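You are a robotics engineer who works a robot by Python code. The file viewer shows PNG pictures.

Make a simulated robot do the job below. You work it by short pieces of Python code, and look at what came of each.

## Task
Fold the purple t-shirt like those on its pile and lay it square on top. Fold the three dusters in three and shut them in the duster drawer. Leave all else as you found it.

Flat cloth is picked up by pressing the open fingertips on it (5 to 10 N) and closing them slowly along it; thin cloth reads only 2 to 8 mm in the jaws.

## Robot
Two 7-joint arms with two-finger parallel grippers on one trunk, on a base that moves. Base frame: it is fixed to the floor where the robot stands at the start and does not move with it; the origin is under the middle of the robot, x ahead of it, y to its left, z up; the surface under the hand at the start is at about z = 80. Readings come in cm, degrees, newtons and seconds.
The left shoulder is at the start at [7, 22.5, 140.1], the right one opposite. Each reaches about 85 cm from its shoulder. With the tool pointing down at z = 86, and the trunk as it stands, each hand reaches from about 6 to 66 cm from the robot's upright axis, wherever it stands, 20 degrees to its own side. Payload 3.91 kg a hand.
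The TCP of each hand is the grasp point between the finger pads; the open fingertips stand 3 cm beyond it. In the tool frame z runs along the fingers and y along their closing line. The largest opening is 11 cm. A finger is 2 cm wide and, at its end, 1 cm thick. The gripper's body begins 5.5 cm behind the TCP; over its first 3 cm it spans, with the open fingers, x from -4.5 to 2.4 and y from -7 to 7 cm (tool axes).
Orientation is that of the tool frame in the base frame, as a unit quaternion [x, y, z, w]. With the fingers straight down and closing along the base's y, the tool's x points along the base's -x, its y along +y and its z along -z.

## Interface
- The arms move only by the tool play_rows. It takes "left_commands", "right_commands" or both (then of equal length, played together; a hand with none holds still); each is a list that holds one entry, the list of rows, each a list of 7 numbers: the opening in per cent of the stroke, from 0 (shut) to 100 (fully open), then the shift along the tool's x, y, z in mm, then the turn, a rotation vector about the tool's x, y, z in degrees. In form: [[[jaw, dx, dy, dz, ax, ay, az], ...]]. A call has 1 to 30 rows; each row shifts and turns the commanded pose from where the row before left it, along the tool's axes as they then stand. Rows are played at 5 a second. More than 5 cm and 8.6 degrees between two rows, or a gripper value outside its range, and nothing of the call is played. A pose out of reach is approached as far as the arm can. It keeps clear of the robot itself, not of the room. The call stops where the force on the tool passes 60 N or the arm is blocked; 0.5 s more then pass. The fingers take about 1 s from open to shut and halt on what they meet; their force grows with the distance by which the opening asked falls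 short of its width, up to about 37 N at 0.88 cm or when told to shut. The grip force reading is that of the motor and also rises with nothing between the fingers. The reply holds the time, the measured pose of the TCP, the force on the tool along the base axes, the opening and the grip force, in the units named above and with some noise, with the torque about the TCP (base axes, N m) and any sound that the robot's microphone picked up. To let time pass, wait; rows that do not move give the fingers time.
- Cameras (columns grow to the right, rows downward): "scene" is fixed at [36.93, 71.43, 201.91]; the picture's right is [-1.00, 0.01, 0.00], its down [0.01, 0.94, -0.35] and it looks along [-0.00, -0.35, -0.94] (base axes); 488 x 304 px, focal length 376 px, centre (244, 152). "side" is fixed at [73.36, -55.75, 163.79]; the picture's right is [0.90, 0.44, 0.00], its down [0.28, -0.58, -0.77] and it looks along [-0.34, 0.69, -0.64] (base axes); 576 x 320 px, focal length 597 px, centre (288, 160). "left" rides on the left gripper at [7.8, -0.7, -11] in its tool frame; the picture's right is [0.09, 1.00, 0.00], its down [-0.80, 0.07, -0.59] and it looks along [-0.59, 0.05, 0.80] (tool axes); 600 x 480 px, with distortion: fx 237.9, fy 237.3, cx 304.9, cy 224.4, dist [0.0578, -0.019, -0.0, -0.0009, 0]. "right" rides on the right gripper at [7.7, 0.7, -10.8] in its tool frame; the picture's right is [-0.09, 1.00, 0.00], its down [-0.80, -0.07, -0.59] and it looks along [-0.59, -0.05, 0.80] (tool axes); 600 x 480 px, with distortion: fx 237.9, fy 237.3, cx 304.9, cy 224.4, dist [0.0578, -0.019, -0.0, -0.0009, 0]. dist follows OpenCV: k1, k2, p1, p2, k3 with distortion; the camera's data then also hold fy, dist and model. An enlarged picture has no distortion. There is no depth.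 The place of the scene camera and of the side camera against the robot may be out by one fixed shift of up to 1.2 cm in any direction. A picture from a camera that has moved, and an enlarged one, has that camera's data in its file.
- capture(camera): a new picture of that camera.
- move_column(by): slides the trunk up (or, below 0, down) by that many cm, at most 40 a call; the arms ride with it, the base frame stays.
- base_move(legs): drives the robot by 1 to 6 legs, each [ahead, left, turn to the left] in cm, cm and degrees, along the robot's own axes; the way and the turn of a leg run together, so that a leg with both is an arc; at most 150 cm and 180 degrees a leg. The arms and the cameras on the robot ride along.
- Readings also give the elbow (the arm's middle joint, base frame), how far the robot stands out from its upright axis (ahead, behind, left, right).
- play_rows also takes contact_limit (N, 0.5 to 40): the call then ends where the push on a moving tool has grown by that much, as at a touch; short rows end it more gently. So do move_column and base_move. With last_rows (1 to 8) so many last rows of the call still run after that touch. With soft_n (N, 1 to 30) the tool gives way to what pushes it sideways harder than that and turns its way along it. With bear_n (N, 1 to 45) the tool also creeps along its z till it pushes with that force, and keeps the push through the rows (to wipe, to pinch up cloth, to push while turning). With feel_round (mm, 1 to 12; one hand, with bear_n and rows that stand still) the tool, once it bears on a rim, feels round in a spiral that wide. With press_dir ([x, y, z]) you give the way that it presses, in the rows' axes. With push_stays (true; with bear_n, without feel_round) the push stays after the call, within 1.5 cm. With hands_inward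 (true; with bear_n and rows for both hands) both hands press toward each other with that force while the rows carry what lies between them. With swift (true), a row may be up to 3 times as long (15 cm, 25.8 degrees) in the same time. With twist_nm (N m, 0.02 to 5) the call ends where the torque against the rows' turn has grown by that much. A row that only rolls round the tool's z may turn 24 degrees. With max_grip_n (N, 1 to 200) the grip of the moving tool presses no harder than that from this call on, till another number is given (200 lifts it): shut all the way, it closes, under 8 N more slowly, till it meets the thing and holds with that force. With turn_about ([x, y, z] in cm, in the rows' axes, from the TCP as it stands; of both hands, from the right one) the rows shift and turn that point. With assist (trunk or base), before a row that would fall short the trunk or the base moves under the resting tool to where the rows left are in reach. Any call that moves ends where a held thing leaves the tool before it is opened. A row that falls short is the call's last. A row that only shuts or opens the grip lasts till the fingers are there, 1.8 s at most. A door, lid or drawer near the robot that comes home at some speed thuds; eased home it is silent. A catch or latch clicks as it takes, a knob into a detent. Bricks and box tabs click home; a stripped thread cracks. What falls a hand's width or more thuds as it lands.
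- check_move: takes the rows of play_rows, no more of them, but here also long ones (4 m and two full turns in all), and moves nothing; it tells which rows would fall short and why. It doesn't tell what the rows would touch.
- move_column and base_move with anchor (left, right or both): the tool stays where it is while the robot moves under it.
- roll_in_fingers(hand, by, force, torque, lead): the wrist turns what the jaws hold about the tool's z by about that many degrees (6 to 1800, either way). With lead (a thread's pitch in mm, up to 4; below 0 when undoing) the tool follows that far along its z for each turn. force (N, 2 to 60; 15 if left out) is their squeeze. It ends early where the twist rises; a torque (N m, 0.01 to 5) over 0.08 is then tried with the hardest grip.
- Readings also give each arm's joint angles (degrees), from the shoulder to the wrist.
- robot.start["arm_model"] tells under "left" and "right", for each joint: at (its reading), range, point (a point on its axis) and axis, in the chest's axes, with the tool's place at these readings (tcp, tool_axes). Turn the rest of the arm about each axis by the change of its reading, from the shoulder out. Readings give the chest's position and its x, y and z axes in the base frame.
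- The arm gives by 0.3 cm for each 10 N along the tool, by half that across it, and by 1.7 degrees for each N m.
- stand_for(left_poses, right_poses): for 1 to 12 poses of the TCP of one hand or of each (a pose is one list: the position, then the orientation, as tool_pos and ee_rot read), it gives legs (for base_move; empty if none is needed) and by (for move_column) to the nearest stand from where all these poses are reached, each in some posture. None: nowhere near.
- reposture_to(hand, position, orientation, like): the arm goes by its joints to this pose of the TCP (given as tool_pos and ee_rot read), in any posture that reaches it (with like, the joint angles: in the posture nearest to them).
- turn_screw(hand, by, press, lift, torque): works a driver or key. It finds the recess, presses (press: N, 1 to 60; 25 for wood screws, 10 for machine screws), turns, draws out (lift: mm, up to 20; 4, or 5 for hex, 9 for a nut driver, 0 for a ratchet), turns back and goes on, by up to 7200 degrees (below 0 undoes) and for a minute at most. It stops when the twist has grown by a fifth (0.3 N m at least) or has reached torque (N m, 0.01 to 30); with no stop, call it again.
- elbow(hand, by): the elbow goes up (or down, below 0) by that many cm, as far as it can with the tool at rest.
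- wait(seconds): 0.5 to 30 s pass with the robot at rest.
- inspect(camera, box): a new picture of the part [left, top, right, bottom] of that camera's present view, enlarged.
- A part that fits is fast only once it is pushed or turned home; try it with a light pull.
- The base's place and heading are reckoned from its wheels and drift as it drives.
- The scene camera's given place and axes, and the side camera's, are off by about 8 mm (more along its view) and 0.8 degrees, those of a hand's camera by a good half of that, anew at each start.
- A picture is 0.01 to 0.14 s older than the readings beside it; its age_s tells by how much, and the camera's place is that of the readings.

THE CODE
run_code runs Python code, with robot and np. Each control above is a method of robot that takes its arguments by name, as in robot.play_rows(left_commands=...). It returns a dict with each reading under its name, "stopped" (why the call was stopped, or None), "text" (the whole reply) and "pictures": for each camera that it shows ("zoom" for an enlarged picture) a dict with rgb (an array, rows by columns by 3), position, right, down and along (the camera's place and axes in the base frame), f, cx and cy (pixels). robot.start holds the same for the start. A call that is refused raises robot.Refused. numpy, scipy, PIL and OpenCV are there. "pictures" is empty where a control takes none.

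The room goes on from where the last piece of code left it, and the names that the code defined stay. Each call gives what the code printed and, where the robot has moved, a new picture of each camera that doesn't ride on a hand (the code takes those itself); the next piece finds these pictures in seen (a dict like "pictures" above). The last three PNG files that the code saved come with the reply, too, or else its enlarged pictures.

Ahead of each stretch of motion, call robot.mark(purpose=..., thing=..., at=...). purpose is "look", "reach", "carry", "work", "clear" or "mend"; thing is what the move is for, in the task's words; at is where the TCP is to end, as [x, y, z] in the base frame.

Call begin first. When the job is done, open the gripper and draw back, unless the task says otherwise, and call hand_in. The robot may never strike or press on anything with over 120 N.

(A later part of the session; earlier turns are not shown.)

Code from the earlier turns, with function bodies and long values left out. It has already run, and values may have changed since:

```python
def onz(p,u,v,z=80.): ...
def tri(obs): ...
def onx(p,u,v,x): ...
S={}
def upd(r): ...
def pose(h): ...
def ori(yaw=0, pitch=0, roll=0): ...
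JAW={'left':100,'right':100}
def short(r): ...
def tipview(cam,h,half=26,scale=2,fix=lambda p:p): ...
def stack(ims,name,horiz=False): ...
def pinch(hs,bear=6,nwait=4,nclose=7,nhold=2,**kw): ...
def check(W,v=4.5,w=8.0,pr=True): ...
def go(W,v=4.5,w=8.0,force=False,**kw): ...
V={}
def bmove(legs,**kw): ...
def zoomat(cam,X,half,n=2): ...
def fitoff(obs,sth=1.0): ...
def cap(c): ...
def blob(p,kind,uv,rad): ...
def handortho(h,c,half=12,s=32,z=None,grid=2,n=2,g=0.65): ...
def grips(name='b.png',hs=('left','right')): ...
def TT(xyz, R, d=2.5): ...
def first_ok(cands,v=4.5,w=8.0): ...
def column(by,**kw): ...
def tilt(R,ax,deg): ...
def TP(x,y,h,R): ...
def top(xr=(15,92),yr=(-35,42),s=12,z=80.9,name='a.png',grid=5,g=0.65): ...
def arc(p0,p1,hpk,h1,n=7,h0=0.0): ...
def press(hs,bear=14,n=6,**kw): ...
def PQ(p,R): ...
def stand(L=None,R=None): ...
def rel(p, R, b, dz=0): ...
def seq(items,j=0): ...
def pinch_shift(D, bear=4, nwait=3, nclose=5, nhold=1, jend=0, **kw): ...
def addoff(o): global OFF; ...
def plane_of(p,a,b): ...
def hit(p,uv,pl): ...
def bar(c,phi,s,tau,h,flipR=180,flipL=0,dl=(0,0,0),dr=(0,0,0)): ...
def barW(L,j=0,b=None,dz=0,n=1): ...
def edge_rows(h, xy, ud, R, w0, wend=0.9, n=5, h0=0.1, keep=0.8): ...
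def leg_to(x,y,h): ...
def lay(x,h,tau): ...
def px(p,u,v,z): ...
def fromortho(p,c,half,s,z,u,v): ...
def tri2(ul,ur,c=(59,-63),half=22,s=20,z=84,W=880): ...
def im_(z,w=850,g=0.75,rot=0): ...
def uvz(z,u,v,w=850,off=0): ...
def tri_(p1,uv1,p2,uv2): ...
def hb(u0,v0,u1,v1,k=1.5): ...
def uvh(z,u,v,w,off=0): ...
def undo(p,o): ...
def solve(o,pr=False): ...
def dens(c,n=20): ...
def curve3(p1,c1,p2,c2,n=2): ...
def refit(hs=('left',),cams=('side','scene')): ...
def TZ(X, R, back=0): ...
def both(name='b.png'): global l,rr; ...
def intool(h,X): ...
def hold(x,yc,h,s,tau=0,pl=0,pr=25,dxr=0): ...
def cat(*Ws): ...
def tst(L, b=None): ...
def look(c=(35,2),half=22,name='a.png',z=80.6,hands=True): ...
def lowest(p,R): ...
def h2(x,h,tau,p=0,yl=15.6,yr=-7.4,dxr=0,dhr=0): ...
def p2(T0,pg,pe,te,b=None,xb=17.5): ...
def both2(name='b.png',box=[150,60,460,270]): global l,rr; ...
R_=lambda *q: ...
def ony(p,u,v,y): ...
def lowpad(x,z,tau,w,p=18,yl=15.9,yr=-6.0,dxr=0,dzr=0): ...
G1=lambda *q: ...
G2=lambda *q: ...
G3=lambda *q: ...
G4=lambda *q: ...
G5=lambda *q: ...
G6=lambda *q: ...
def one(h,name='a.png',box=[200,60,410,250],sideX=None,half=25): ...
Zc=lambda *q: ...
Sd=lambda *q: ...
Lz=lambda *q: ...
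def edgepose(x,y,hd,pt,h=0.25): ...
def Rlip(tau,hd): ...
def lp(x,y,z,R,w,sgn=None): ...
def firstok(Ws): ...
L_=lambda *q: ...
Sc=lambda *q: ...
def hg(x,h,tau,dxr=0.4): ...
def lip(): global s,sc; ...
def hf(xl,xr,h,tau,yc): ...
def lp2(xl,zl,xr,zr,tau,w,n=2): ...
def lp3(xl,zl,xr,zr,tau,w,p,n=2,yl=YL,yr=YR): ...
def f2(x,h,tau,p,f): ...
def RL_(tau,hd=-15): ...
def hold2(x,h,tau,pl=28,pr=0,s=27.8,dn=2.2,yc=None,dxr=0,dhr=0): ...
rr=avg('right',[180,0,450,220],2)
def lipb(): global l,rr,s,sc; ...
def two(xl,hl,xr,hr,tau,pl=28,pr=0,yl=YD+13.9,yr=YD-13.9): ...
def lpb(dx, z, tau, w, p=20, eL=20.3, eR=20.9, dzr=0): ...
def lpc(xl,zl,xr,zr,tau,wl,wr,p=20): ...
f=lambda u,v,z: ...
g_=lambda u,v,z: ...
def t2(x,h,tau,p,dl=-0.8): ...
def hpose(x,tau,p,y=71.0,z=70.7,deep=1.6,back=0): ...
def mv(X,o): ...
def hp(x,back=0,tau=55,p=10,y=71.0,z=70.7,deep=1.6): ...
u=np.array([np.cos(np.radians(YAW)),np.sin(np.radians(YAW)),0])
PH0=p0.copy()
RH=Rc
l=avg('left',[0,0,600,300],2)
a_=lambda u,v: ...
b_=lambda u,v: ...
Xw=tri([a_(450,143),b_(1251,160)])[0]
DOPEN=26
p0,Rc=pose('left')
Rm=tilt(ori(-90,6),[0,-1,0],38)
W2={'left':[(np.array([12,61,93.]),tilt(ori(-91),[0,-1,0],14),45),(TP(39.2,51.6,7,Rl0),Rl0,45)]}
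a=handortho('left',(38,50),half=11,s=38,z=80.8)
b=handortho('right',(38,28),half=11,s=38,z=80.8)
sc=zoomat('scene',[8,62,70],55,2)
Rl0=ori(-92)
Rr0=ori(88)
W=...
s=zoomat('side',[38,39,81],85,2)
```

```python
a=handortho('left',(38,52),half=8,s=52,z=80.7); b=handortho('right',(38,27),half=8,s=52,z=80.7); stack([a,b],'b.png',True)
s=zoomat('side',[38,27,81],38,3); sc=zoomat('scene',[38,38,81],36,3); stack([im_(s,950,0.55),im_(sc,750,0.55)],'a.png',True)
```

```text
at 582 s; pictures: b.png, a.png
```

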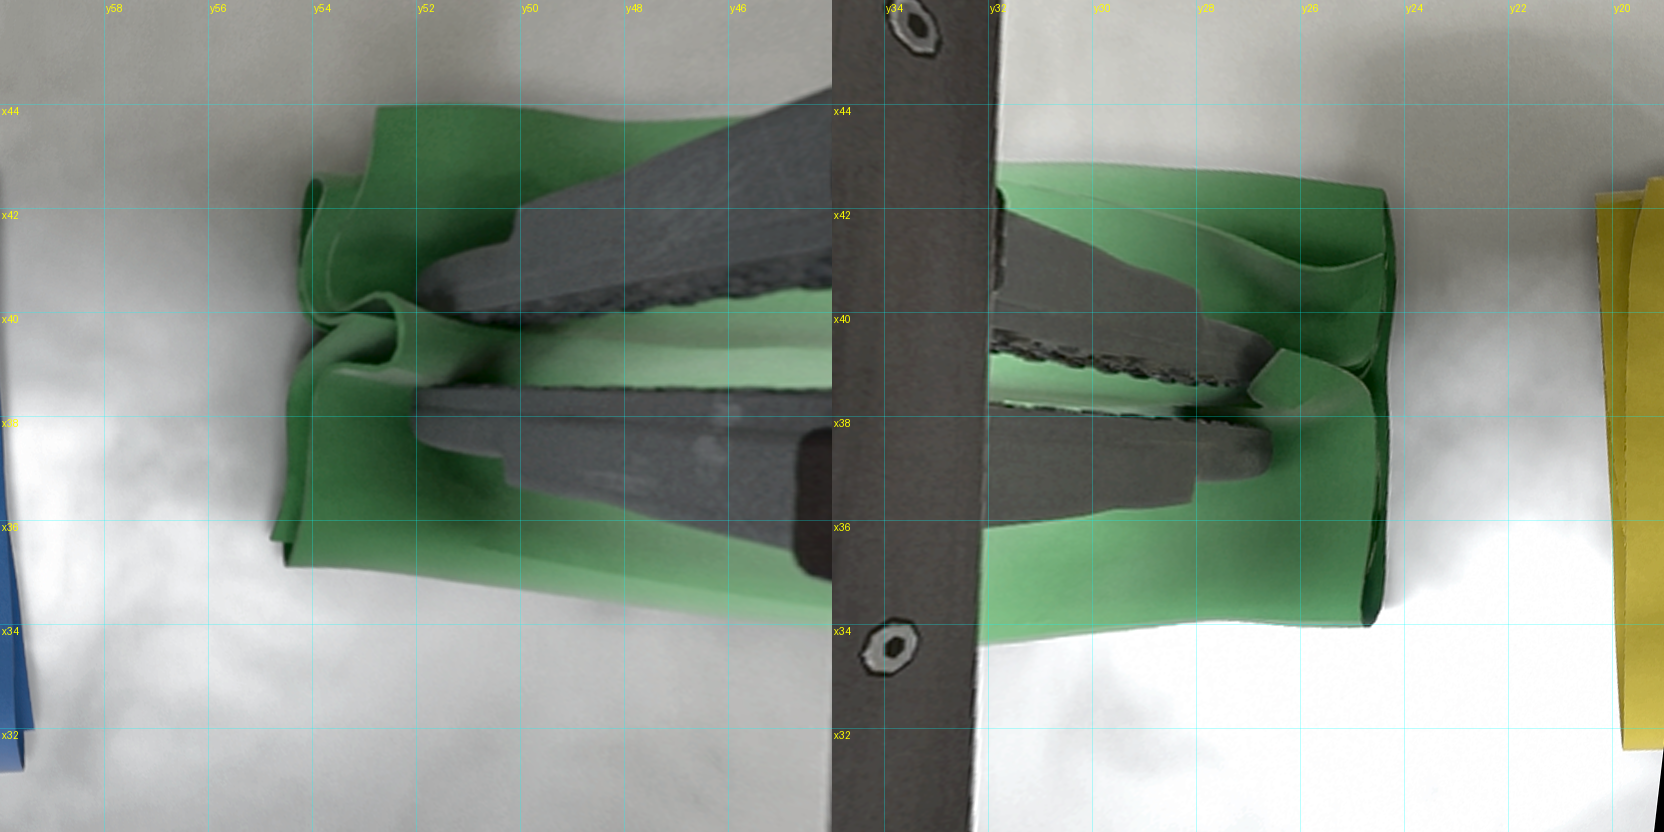

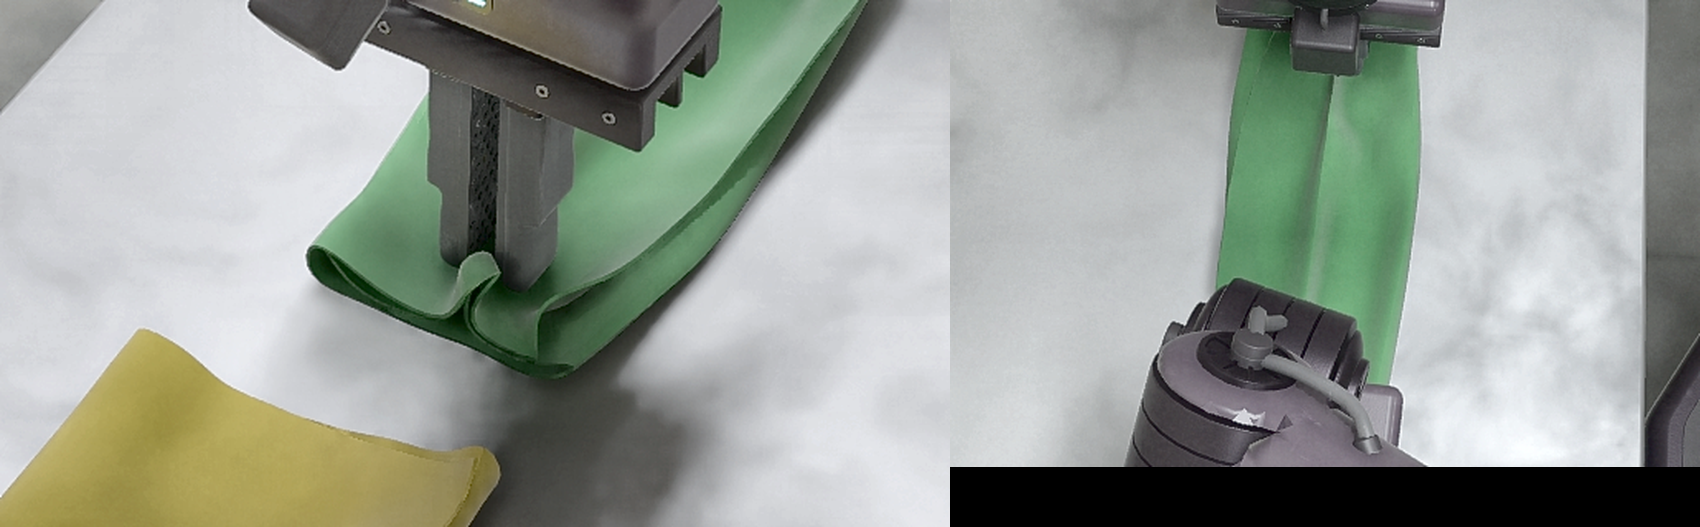

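```python
JAW['left']=0; JAW['right']=0
r=upd(robot.play_rows(left_commands=[[[0,0,0,0,0,0,0]]*5],right_commands=[[[0,0,0,0,0,0,0]]*5],max_grip_n=15)); print(short(r))
if r['right_grip_width']>0.55 and r['left_grip_width']>0.7:
    pl_,Rl_=pose('left'); pr_,Rr_=pose('right')
    W={'left':[(pl_+[0,0,2],Rl_,0,3),(pl_+[0,0.1,8],Rl_,0,4)],'right':[(pr_+[0,0,2],Rr_,0,3),(pr_+[0,-0.1,8.1],Rr_,0,4)]}
    robot.mark(purpose='carry',thing='green duster',at=W['right'][-1][0].tolist())
    go(W,v=2)
both2('b.png',[150,10,460,260])
s=zoomat('side',[38,39,86],85,2); im_(s,1100,0.6).save('a.png')
```

```text
t=583.3 stopped=None
  l p=[39.05, 50.92, 83.53] z^=[-0.0, -0.0, -1.0] F=[-0.4, -3.5, 3.6] w=1.1 gf=13.1 J=[42.9, 15.5, -62.8, 51.9, -64.4, -39.7, 13.0]
  r p=[38.33, 27.89, 83.39] z^=[-0.01, 0.0, -1.0] F=[-1.6, 0.0, 4.2] w=0.35 gf=15.8 J=[64.6, 16.4, -110.6, 59.3, -54.2, -7.6, 47.6]
at 583 s; pictures: scene, side, b.png, a.png
```

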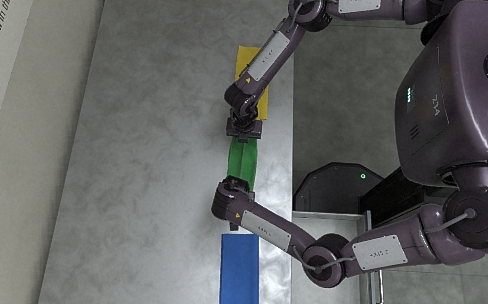

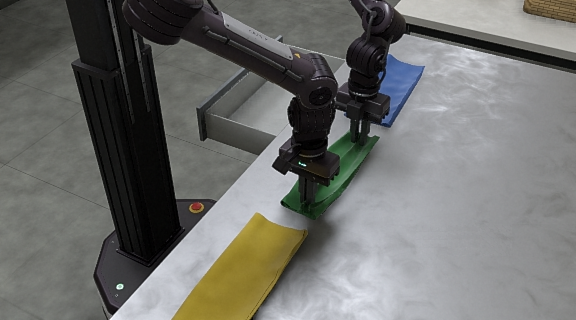

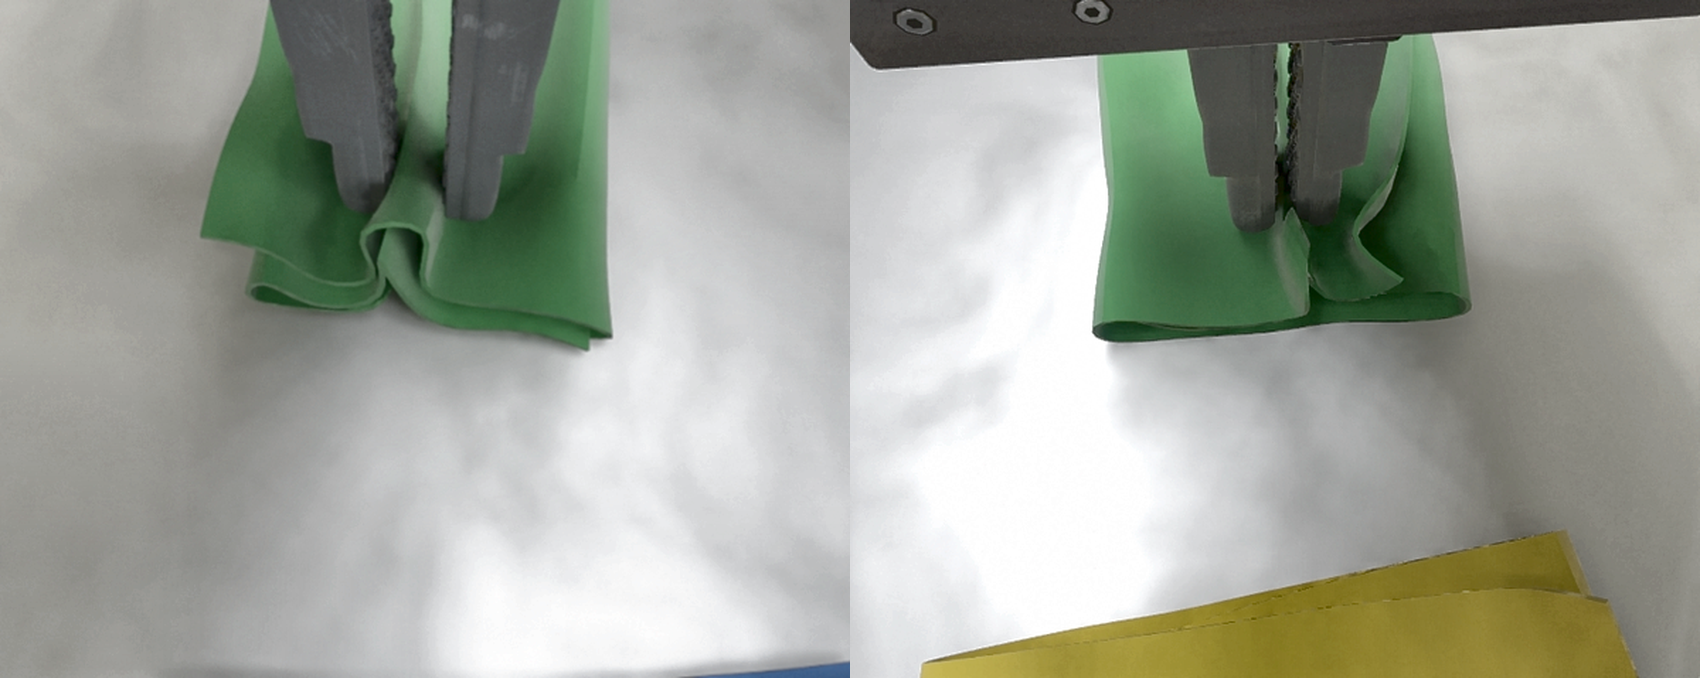

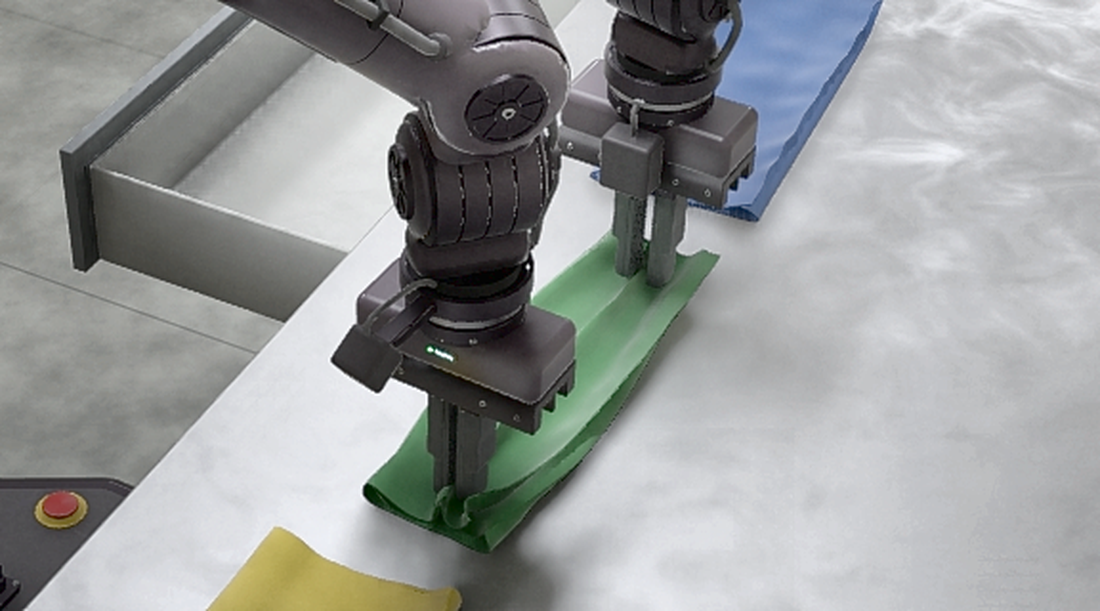

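```python
pl_,Rl_=pose('left'); pr_,Rr_=pose('right')
W={'left':[(pl_+[0,0,2.4],Rl_,0,4)],'right':[(pr_+[0,0,2.5],Rr_,0,4)]}
robot.mark(purpose='carry',thing='green duster',at=W['right'][-1][0].tolist())
go(W,v=2)
both2('b.png',[190,30,420,220])
s=zoomat('side',[38,27,82],34,3); s2=zoomat('side',[38,39,83],85,2); stack([im_(s,850,0.5),im_(s2,850,0.6)],'a.png',True)
```

```text
t=584.8 stopped=None
  l p=[39.09, 51.01, 85.77] z^=[-0.0, -0.0, -1.0] F=[-0.2, -1.7, 1.0] w=0.9 gf=15.3 J=[43.4, 17.2, -61.0, 56.5, -69.2, -41.2, 17.0]
  r p=[38.33, 27.88, 85.8] z^=[-0.0, -0.0, -1.0] F=[-1.0, -1.3, 0.5] w=0.33 gf=15.5 J=[67.0, 19.0, -109.1, 64.8, -57.1, -8.9, 49.5]
  TEXT: left joints allow a turn about the tool's z of: [240.0, -280.0] | right joints allow a turn about the tool's z of: [280.0, -240.0]
at 585 s; pictures: scene, side, b.png, a.png
```

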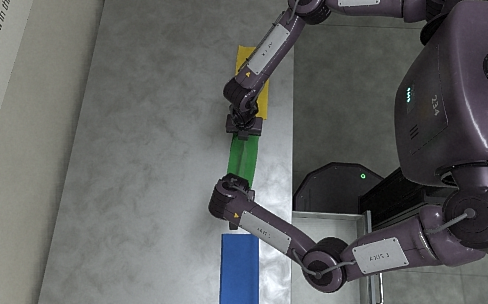

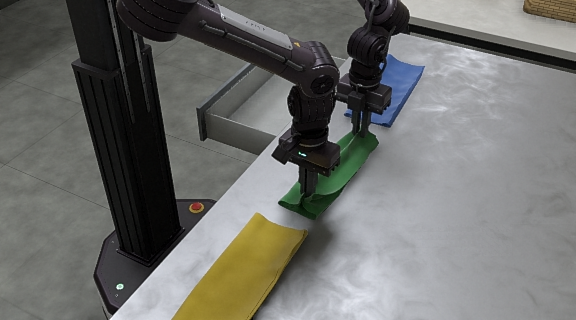

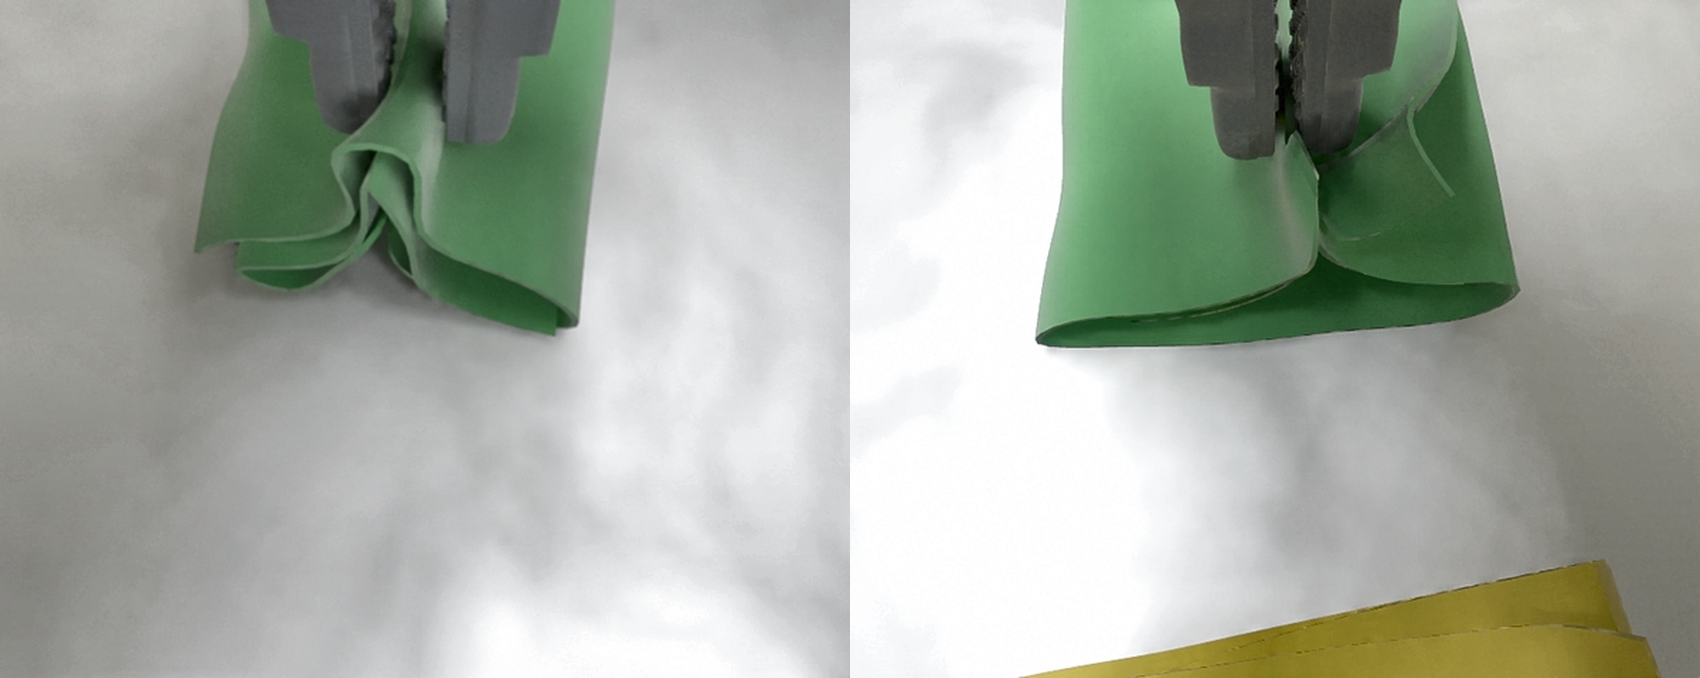

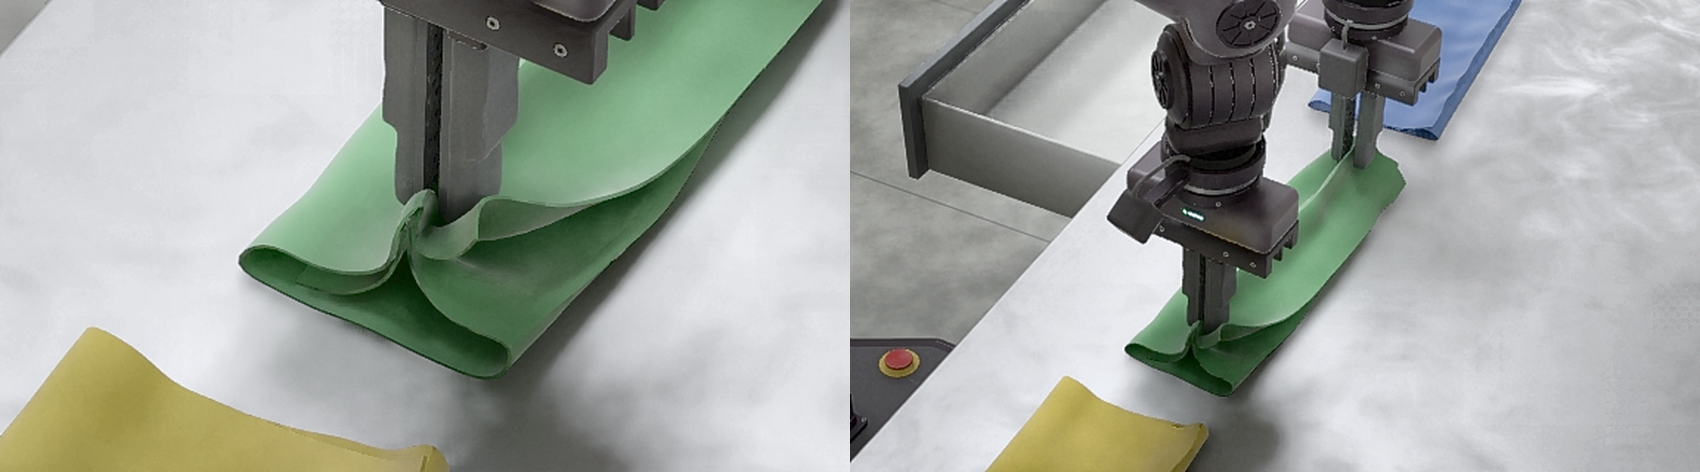

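```python
pl_,Rl_=pose('left'); pr_,Rr_=pose('right')
W={'left':[(pl_+[-0.3,0,6.5],Rl_,0,5)],'right':[(pr_+[0.0,0,6.8],Rr_,0,5)]}
robot.mark(purpose='carry',thing='green duster',at=W['right'][-1][0].tolist())
go(W,v=2)
both2('b.png',[190,0,420,220])
s=zoomat('side',[38,27,87],34,3); s2=zoomat('side',[38,39,86],85,2); stack([im_(s,850,0.5),im_(s2,850,0.6)],'a.png',True)
```

```text
t=586.3 stopped=None
  l p=[38.74, 50.94, 92.31] z^=[-0.0, -0.0, -1.0] F=[0.1, 0.6, -0.2] w=0.9 gf=15.0 J=[47.2, 20.9, -60.4, 67.8, -82.3, -40.2, 30.8]
  r p=[38.28, 27.91, 92.67] z^=[-0.0, -0.0, -1.0] F=[-1.0, -0.4, -0.1] w=0.33 gf=16.0 J=[73.2, 24.4, -105.0, 76.8, -65.1, -10.0, 54.7]
  TEXT: left joints allow a turn about the tool's z of: [240.0, -140.0] | right joints allow a turn about the tool's z of: [130.0, -250.0]
at 587 s; pictures: scene, side, b.png, a.png
```

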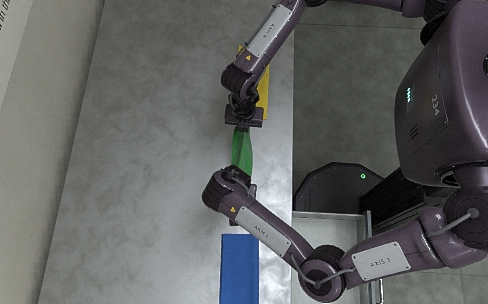

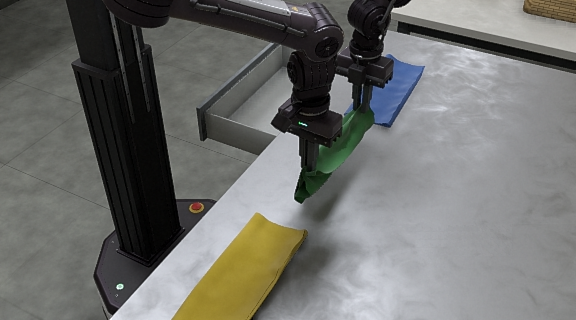

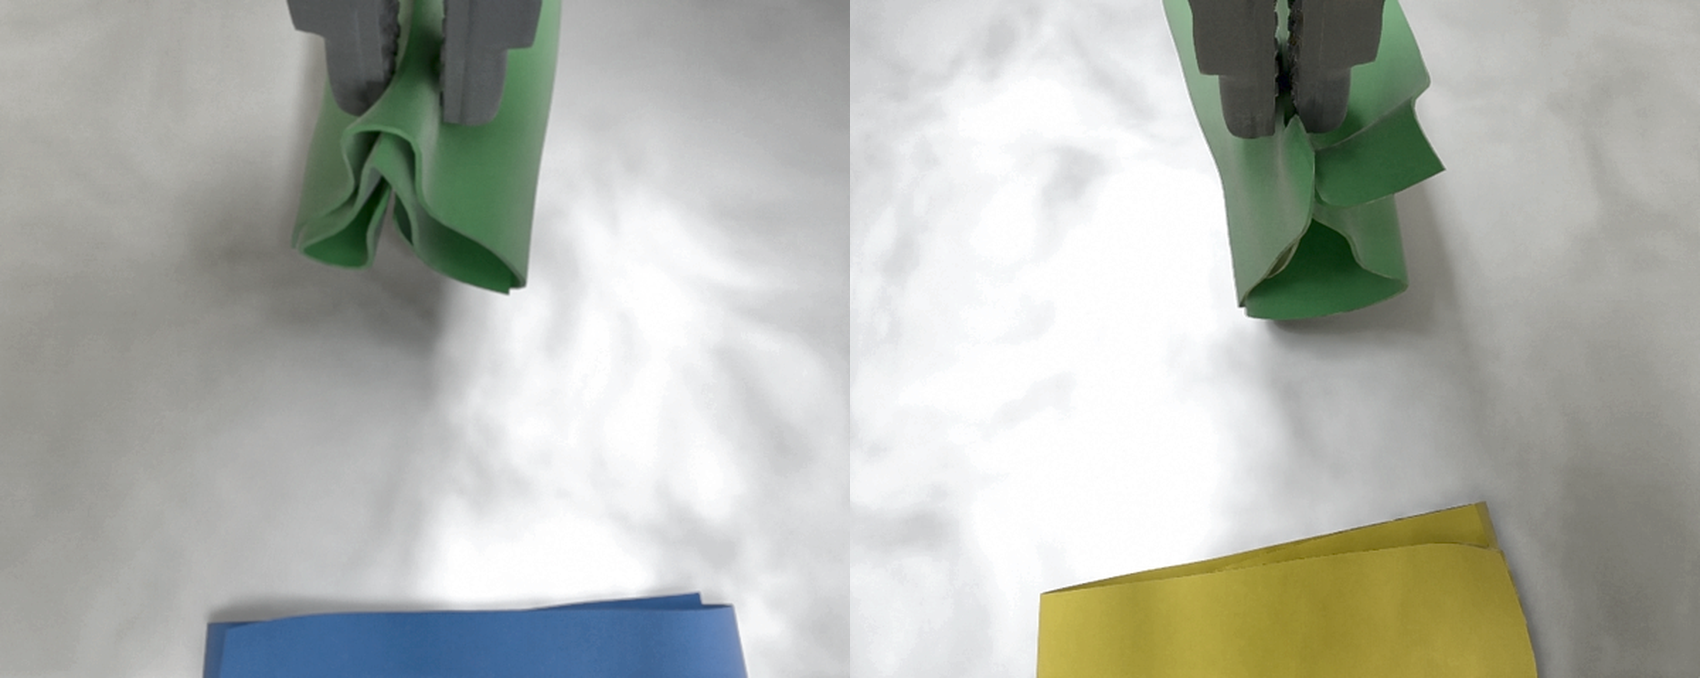

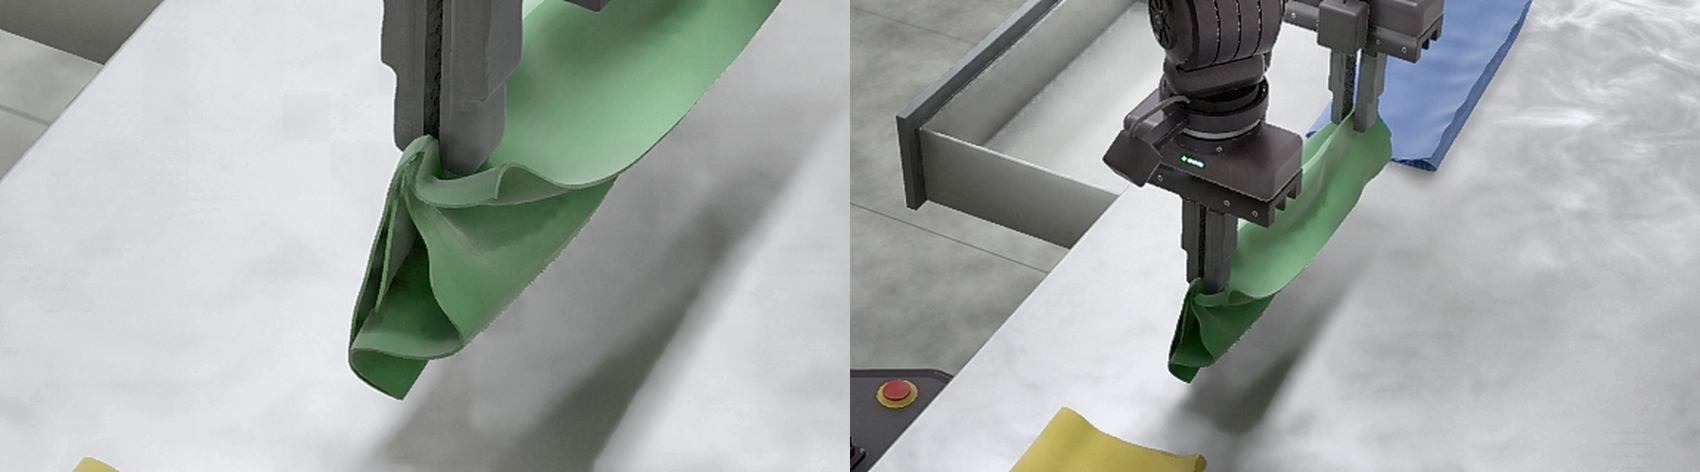

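```python
SEP=23.2
def bar(x,y,z,yaw,sep=SEP,dzr=0,dxr=0):
    d=np.array([-np.sin(np.radians(yaw)),np.cos(np.radians(yaw)),0])*sep/2; c=np.array([x,y,z+3.0])
    return (c+d,ori(-90+yaw)),(c-d+[dxr,0,dzr],ori(90+yaw))
W=barW([bar(32,39.4,91.5,0),bar(9.0,39.4,91.0,1.0)])
robot.mark(purpose='carry',thing='green duster',at=[7.0,59.4,72])
go(W,v=3.0)
bmove([leg_to(-11.3,70.8,1.0)])
sc=zoomat('scene',[8,62,75],55,2); s=zoomat('side',[8,70,78],85,2); stack([im_(sc,850,0.6),im_(s,850,0.6)],'a.png',True)
both2('b.png',[60,0,540,290])
```

```text
t=589.2 stopped=None
  l p=[8.56, 51.07, 93.98] z^=[0.01, 0.0, -1.0] F=[0.4, -2.0, 2.1] w=0.9 gf=15.2 J=[56.4, 37.6, -108.8, 126.9, -73.1, -45.3, 86.9]
  r p=[9.07, 27.78, 94.01] z^=[0.0, 0.0, -1.0] F=[-2.7, 1.1, 0.0] w=0.33 gf=16.2 J=[62.9, 35.6, -115.3, 127.2, -68.7, -42.1, 88.0]
  TEXT: left joints allow a turn about the tool's z of: [280.0, -90.0] | right joints allow a turn about the tool's z of: [90.0, -270.0]
t=591.3 stopped=None
  l p=[7.99, 83.69, 93.92] z^=[0.0, -0.0, -1.0] F=[0.7, -3.3, 0.1] w=0.9 gf=14.9 J=[56.3, 37.3, -108.6, 126.7, -73.3, -45.1, 87.5]
  r p=[8.68, 60.42, 94.01] z^=[-0.0, -0.0, -1.0] F=[-2.1, 1.3, 2.5] w=0.33 gf=16.0 J=[63.0, 36.0, -115.3, 127.2, -68.5, -42.0, 87.5]
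  base [-11.19, 71.4, 1.3] chest [-11.0, 72.02, 139.99]
at 592 s; pictures: scene, side, a.png, b.png
```

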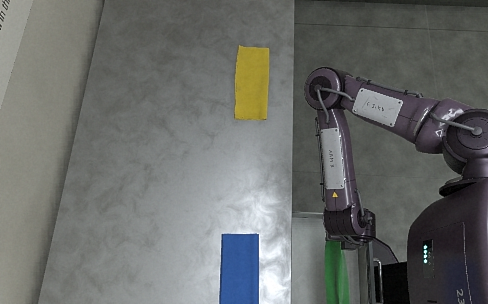

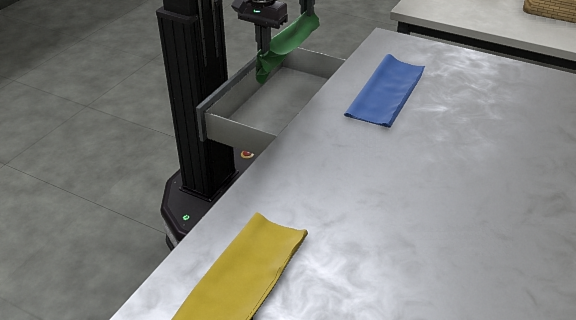

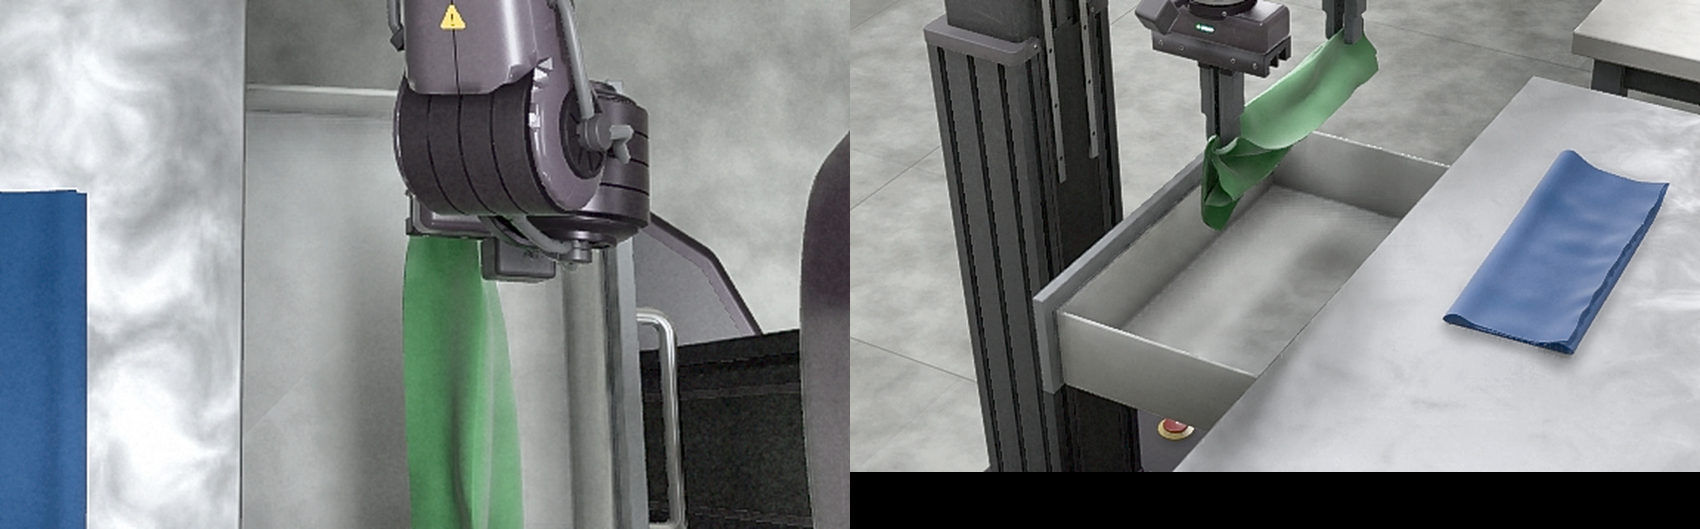

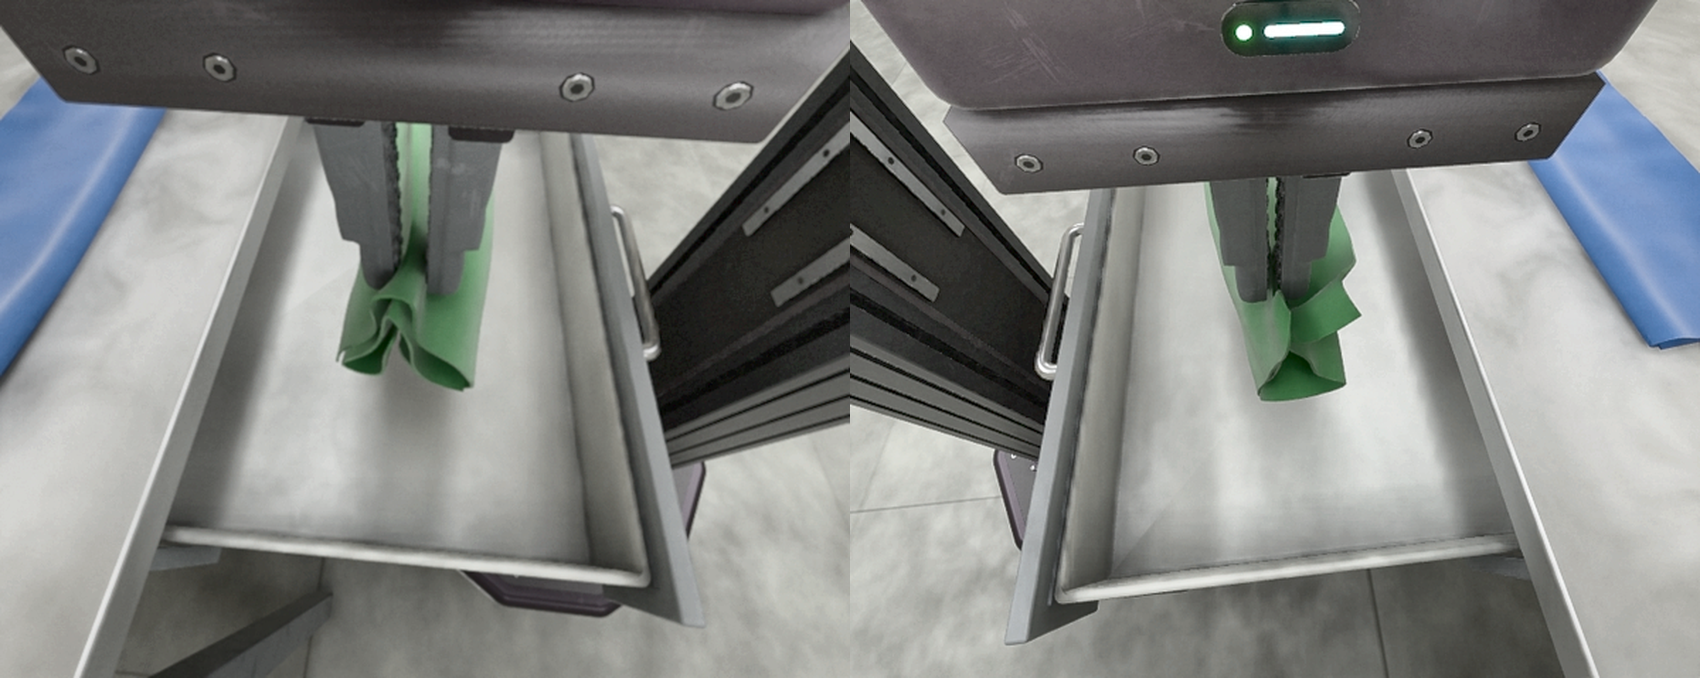

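```python
fl=lambda u_,v,z: onz(l,*uvh(l,u_,v,850),z=z).round(1); fr=lambda u_,v,z: onz(rr,*uvh(rr,u_,v,850,850),z=z).round(1)
print('L: wall top',fl(640,572,74.8),fl(170,530,74.8),'panel corner',fl(702,626,76.5),fl(682,624,76.5),'table edge',fl(80,670,80.2),fl(210,320,80.2),fl(283,125,80.2))
print('R: wall top',fr(1068,590,74.8),fr(1510,540,74.8),'panel corner',fr(1006,642,76.5),fr(1027,640,76.5),'table edge',fr(1618,670,80.2),fr(1500,380,80.2),fr(1408,170,80.2))
print('floor line L',fl(588,540,66.8),fl(548,200,66.8),'R',fr(1112,560,66.8),fr(1140,230,66.8))
im,zs,T=tipview('side','right',24,1); im2,zs2,T2=tipview('side','left',18,1); stack([im,im2],'a.png',True)
```

```text
L: wall top [-4.7 91.1 74.8] [21.  92.1 74.8] panel corner [-6.5 92.8 76.5] [-5.6 92.9 76.5] table edge [20.  96.6 80.2] [20.6 81.9 80.2] [21.2 64.9 80.2]
R: wall top [-2.6 50.5 74.8] [21.2 51.2 74.8] panel corner [-4.5 48.8 76.5] [-3.6 48.8 76.5] table edge [21.5 47.1 80.2] [21.  58.3 80.2] [19.8 73.8 80.2]
floor line L [-4.5 89.8 66.8] [-3.8 59.6 66.8] R [-2.8 51.5 66.8] [-4.2 79.  66.8]
side right [[[298.0, 147.0], [271.0, 171.0], [247.0, 164.0], [274.0, 141.0]], [[305.0, 149.0], [278.0, 173.0], [302.0, 179.0], [329.0, 156.0]]]
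side left [[[287.0, 137.0], [316.0, 111.0], [345.0, 118.0], [316.0, 144.0]], [[260.0, 130.0], [290.0, 105.0], [261.0, 98.0], [231.0, 123.0]]]
at 592 s; pictures: a.png
```

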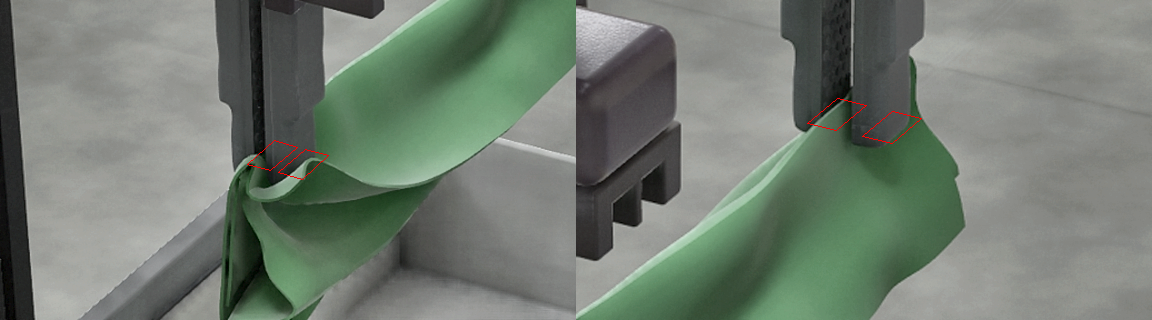

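```python
o=fitoff([(zs,(262,176),T[1][1]),(zs2,(852-576,141),T2[0][0]),(zs2,(794-576,126),T2[1][3])],sth=0.3); addoff(o)
s=zoomat('side',[8.7,58,86],24,4); rz=zoomat('right',[8.7,57.5,86],42,4); V['s0']=s; V['r0']=rz
stack([im_(s,1000,0.45),im_(rz,700,0.5,180)],'a.png',True)
```

```text
off [0.46 0.42 0.15] res [0.11 0.1  0.04]
OFF [1.38 1.6  4.16]
at 592 s; pictures: a.png
```

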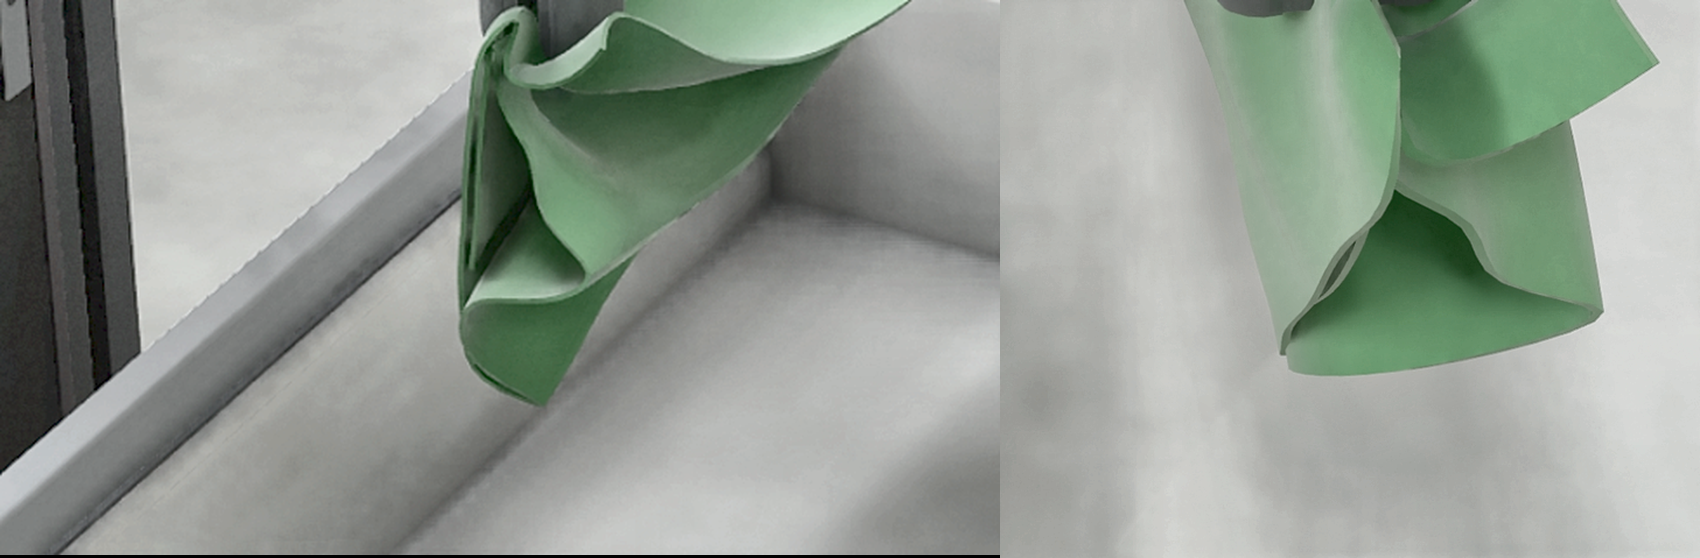

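```python
print('crease1',tri([(s,*uvz(s,586,283,1000)),(rz,*uvh(rz,1602,312,700,1000))]))
for uv in [(545,403),(465,340),(470,305),(520,298),(470,275)]: print(uv,ony(s,*uvz(s,*uv,1000),57.2).round(1))
```

```text
crease1 (array([11.44554076, 56.79506215, 87.26235418]), [np.float64(0.16259494132554225), np.float64(0.16259494132553162)])
(545, 403) [10.3 57.2 83.8]
(465, 340) [ 8.3 57.2 84.7]
(470, 305) [ 8.4 57.2 85.6]
(520, 298) [ 9.7 57.2 86.2]
(470, 275) [ 8.4 57.2 86.4]
at 592 s; pictures: none, as the robot has not moved
```

```python
ZF=66.8
def tips(xl,yl,zl,xr,yr,zr,pr=0,pl=0,tr=0,yaw=2.0):
    Rl=ori(-90+yaw,pl); Rr_=tilt(ori(90+yaw,pr),[0,-1,0],tr)
    return (TZ([xl,yl,zl],Rl),Rl),(TZ([xr,yr,zr],Rr_),Rr_)
W1=barW([tips(7.6,82.6,80,8.2,59.7,83.5,-4),tips(7.6,82.6,72.5,8.0,60.5,79,-8)])
W2=barW([tips(7.6,82.6,68.2,7.8,60.8,76.0,-10)],n=6)
robot.mark(purpose='carry',thing='green duster',at=W2['left'][-1][0].tolist())
go(cat(W1,W2),v=2.5)
both2('b.png',[170,0,440,240])
s=zoomat('side',[8,70,72],62,3); sc=zoomat('scene',[8,64,70],36,3); stack([im_(s,1000,0.55),im_(sc,700,0.55)],'a.png',True)
print(S['left_elbow'],S['right_elbow'])
```

```text
t=595.2 stopped=None
  l p=[7.56, 82.31, 71.4] z^=[0.0, 0.0, -1.0] F=[0.0, -0.5, 8.7] w=0.62 gf=27.6 J=[39.1, 23.0, -121.4, 80.8, -28.6, -37.9, 50.5]
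  r p=[7.73, 61.15, 78.9] z^=[0.01, -0.17, -0.99] F=[-2.1, -1.7, -0.8] w=0.33 gf=16.0 J=[47.5, 19.1, -121.3, 93.2, -56.6, -45.4, 75.8]
  TEXT: left joints allow a turn about the tool's z of: [240.0, -260.0] | right joints allow a turn about the tool's z of: [290.0, -270.0]
[11.9, 104.6, 117.4] [16.8, 41.3, 119.7]
at 595 s; pictures: scene, side, b.png, a.png
```

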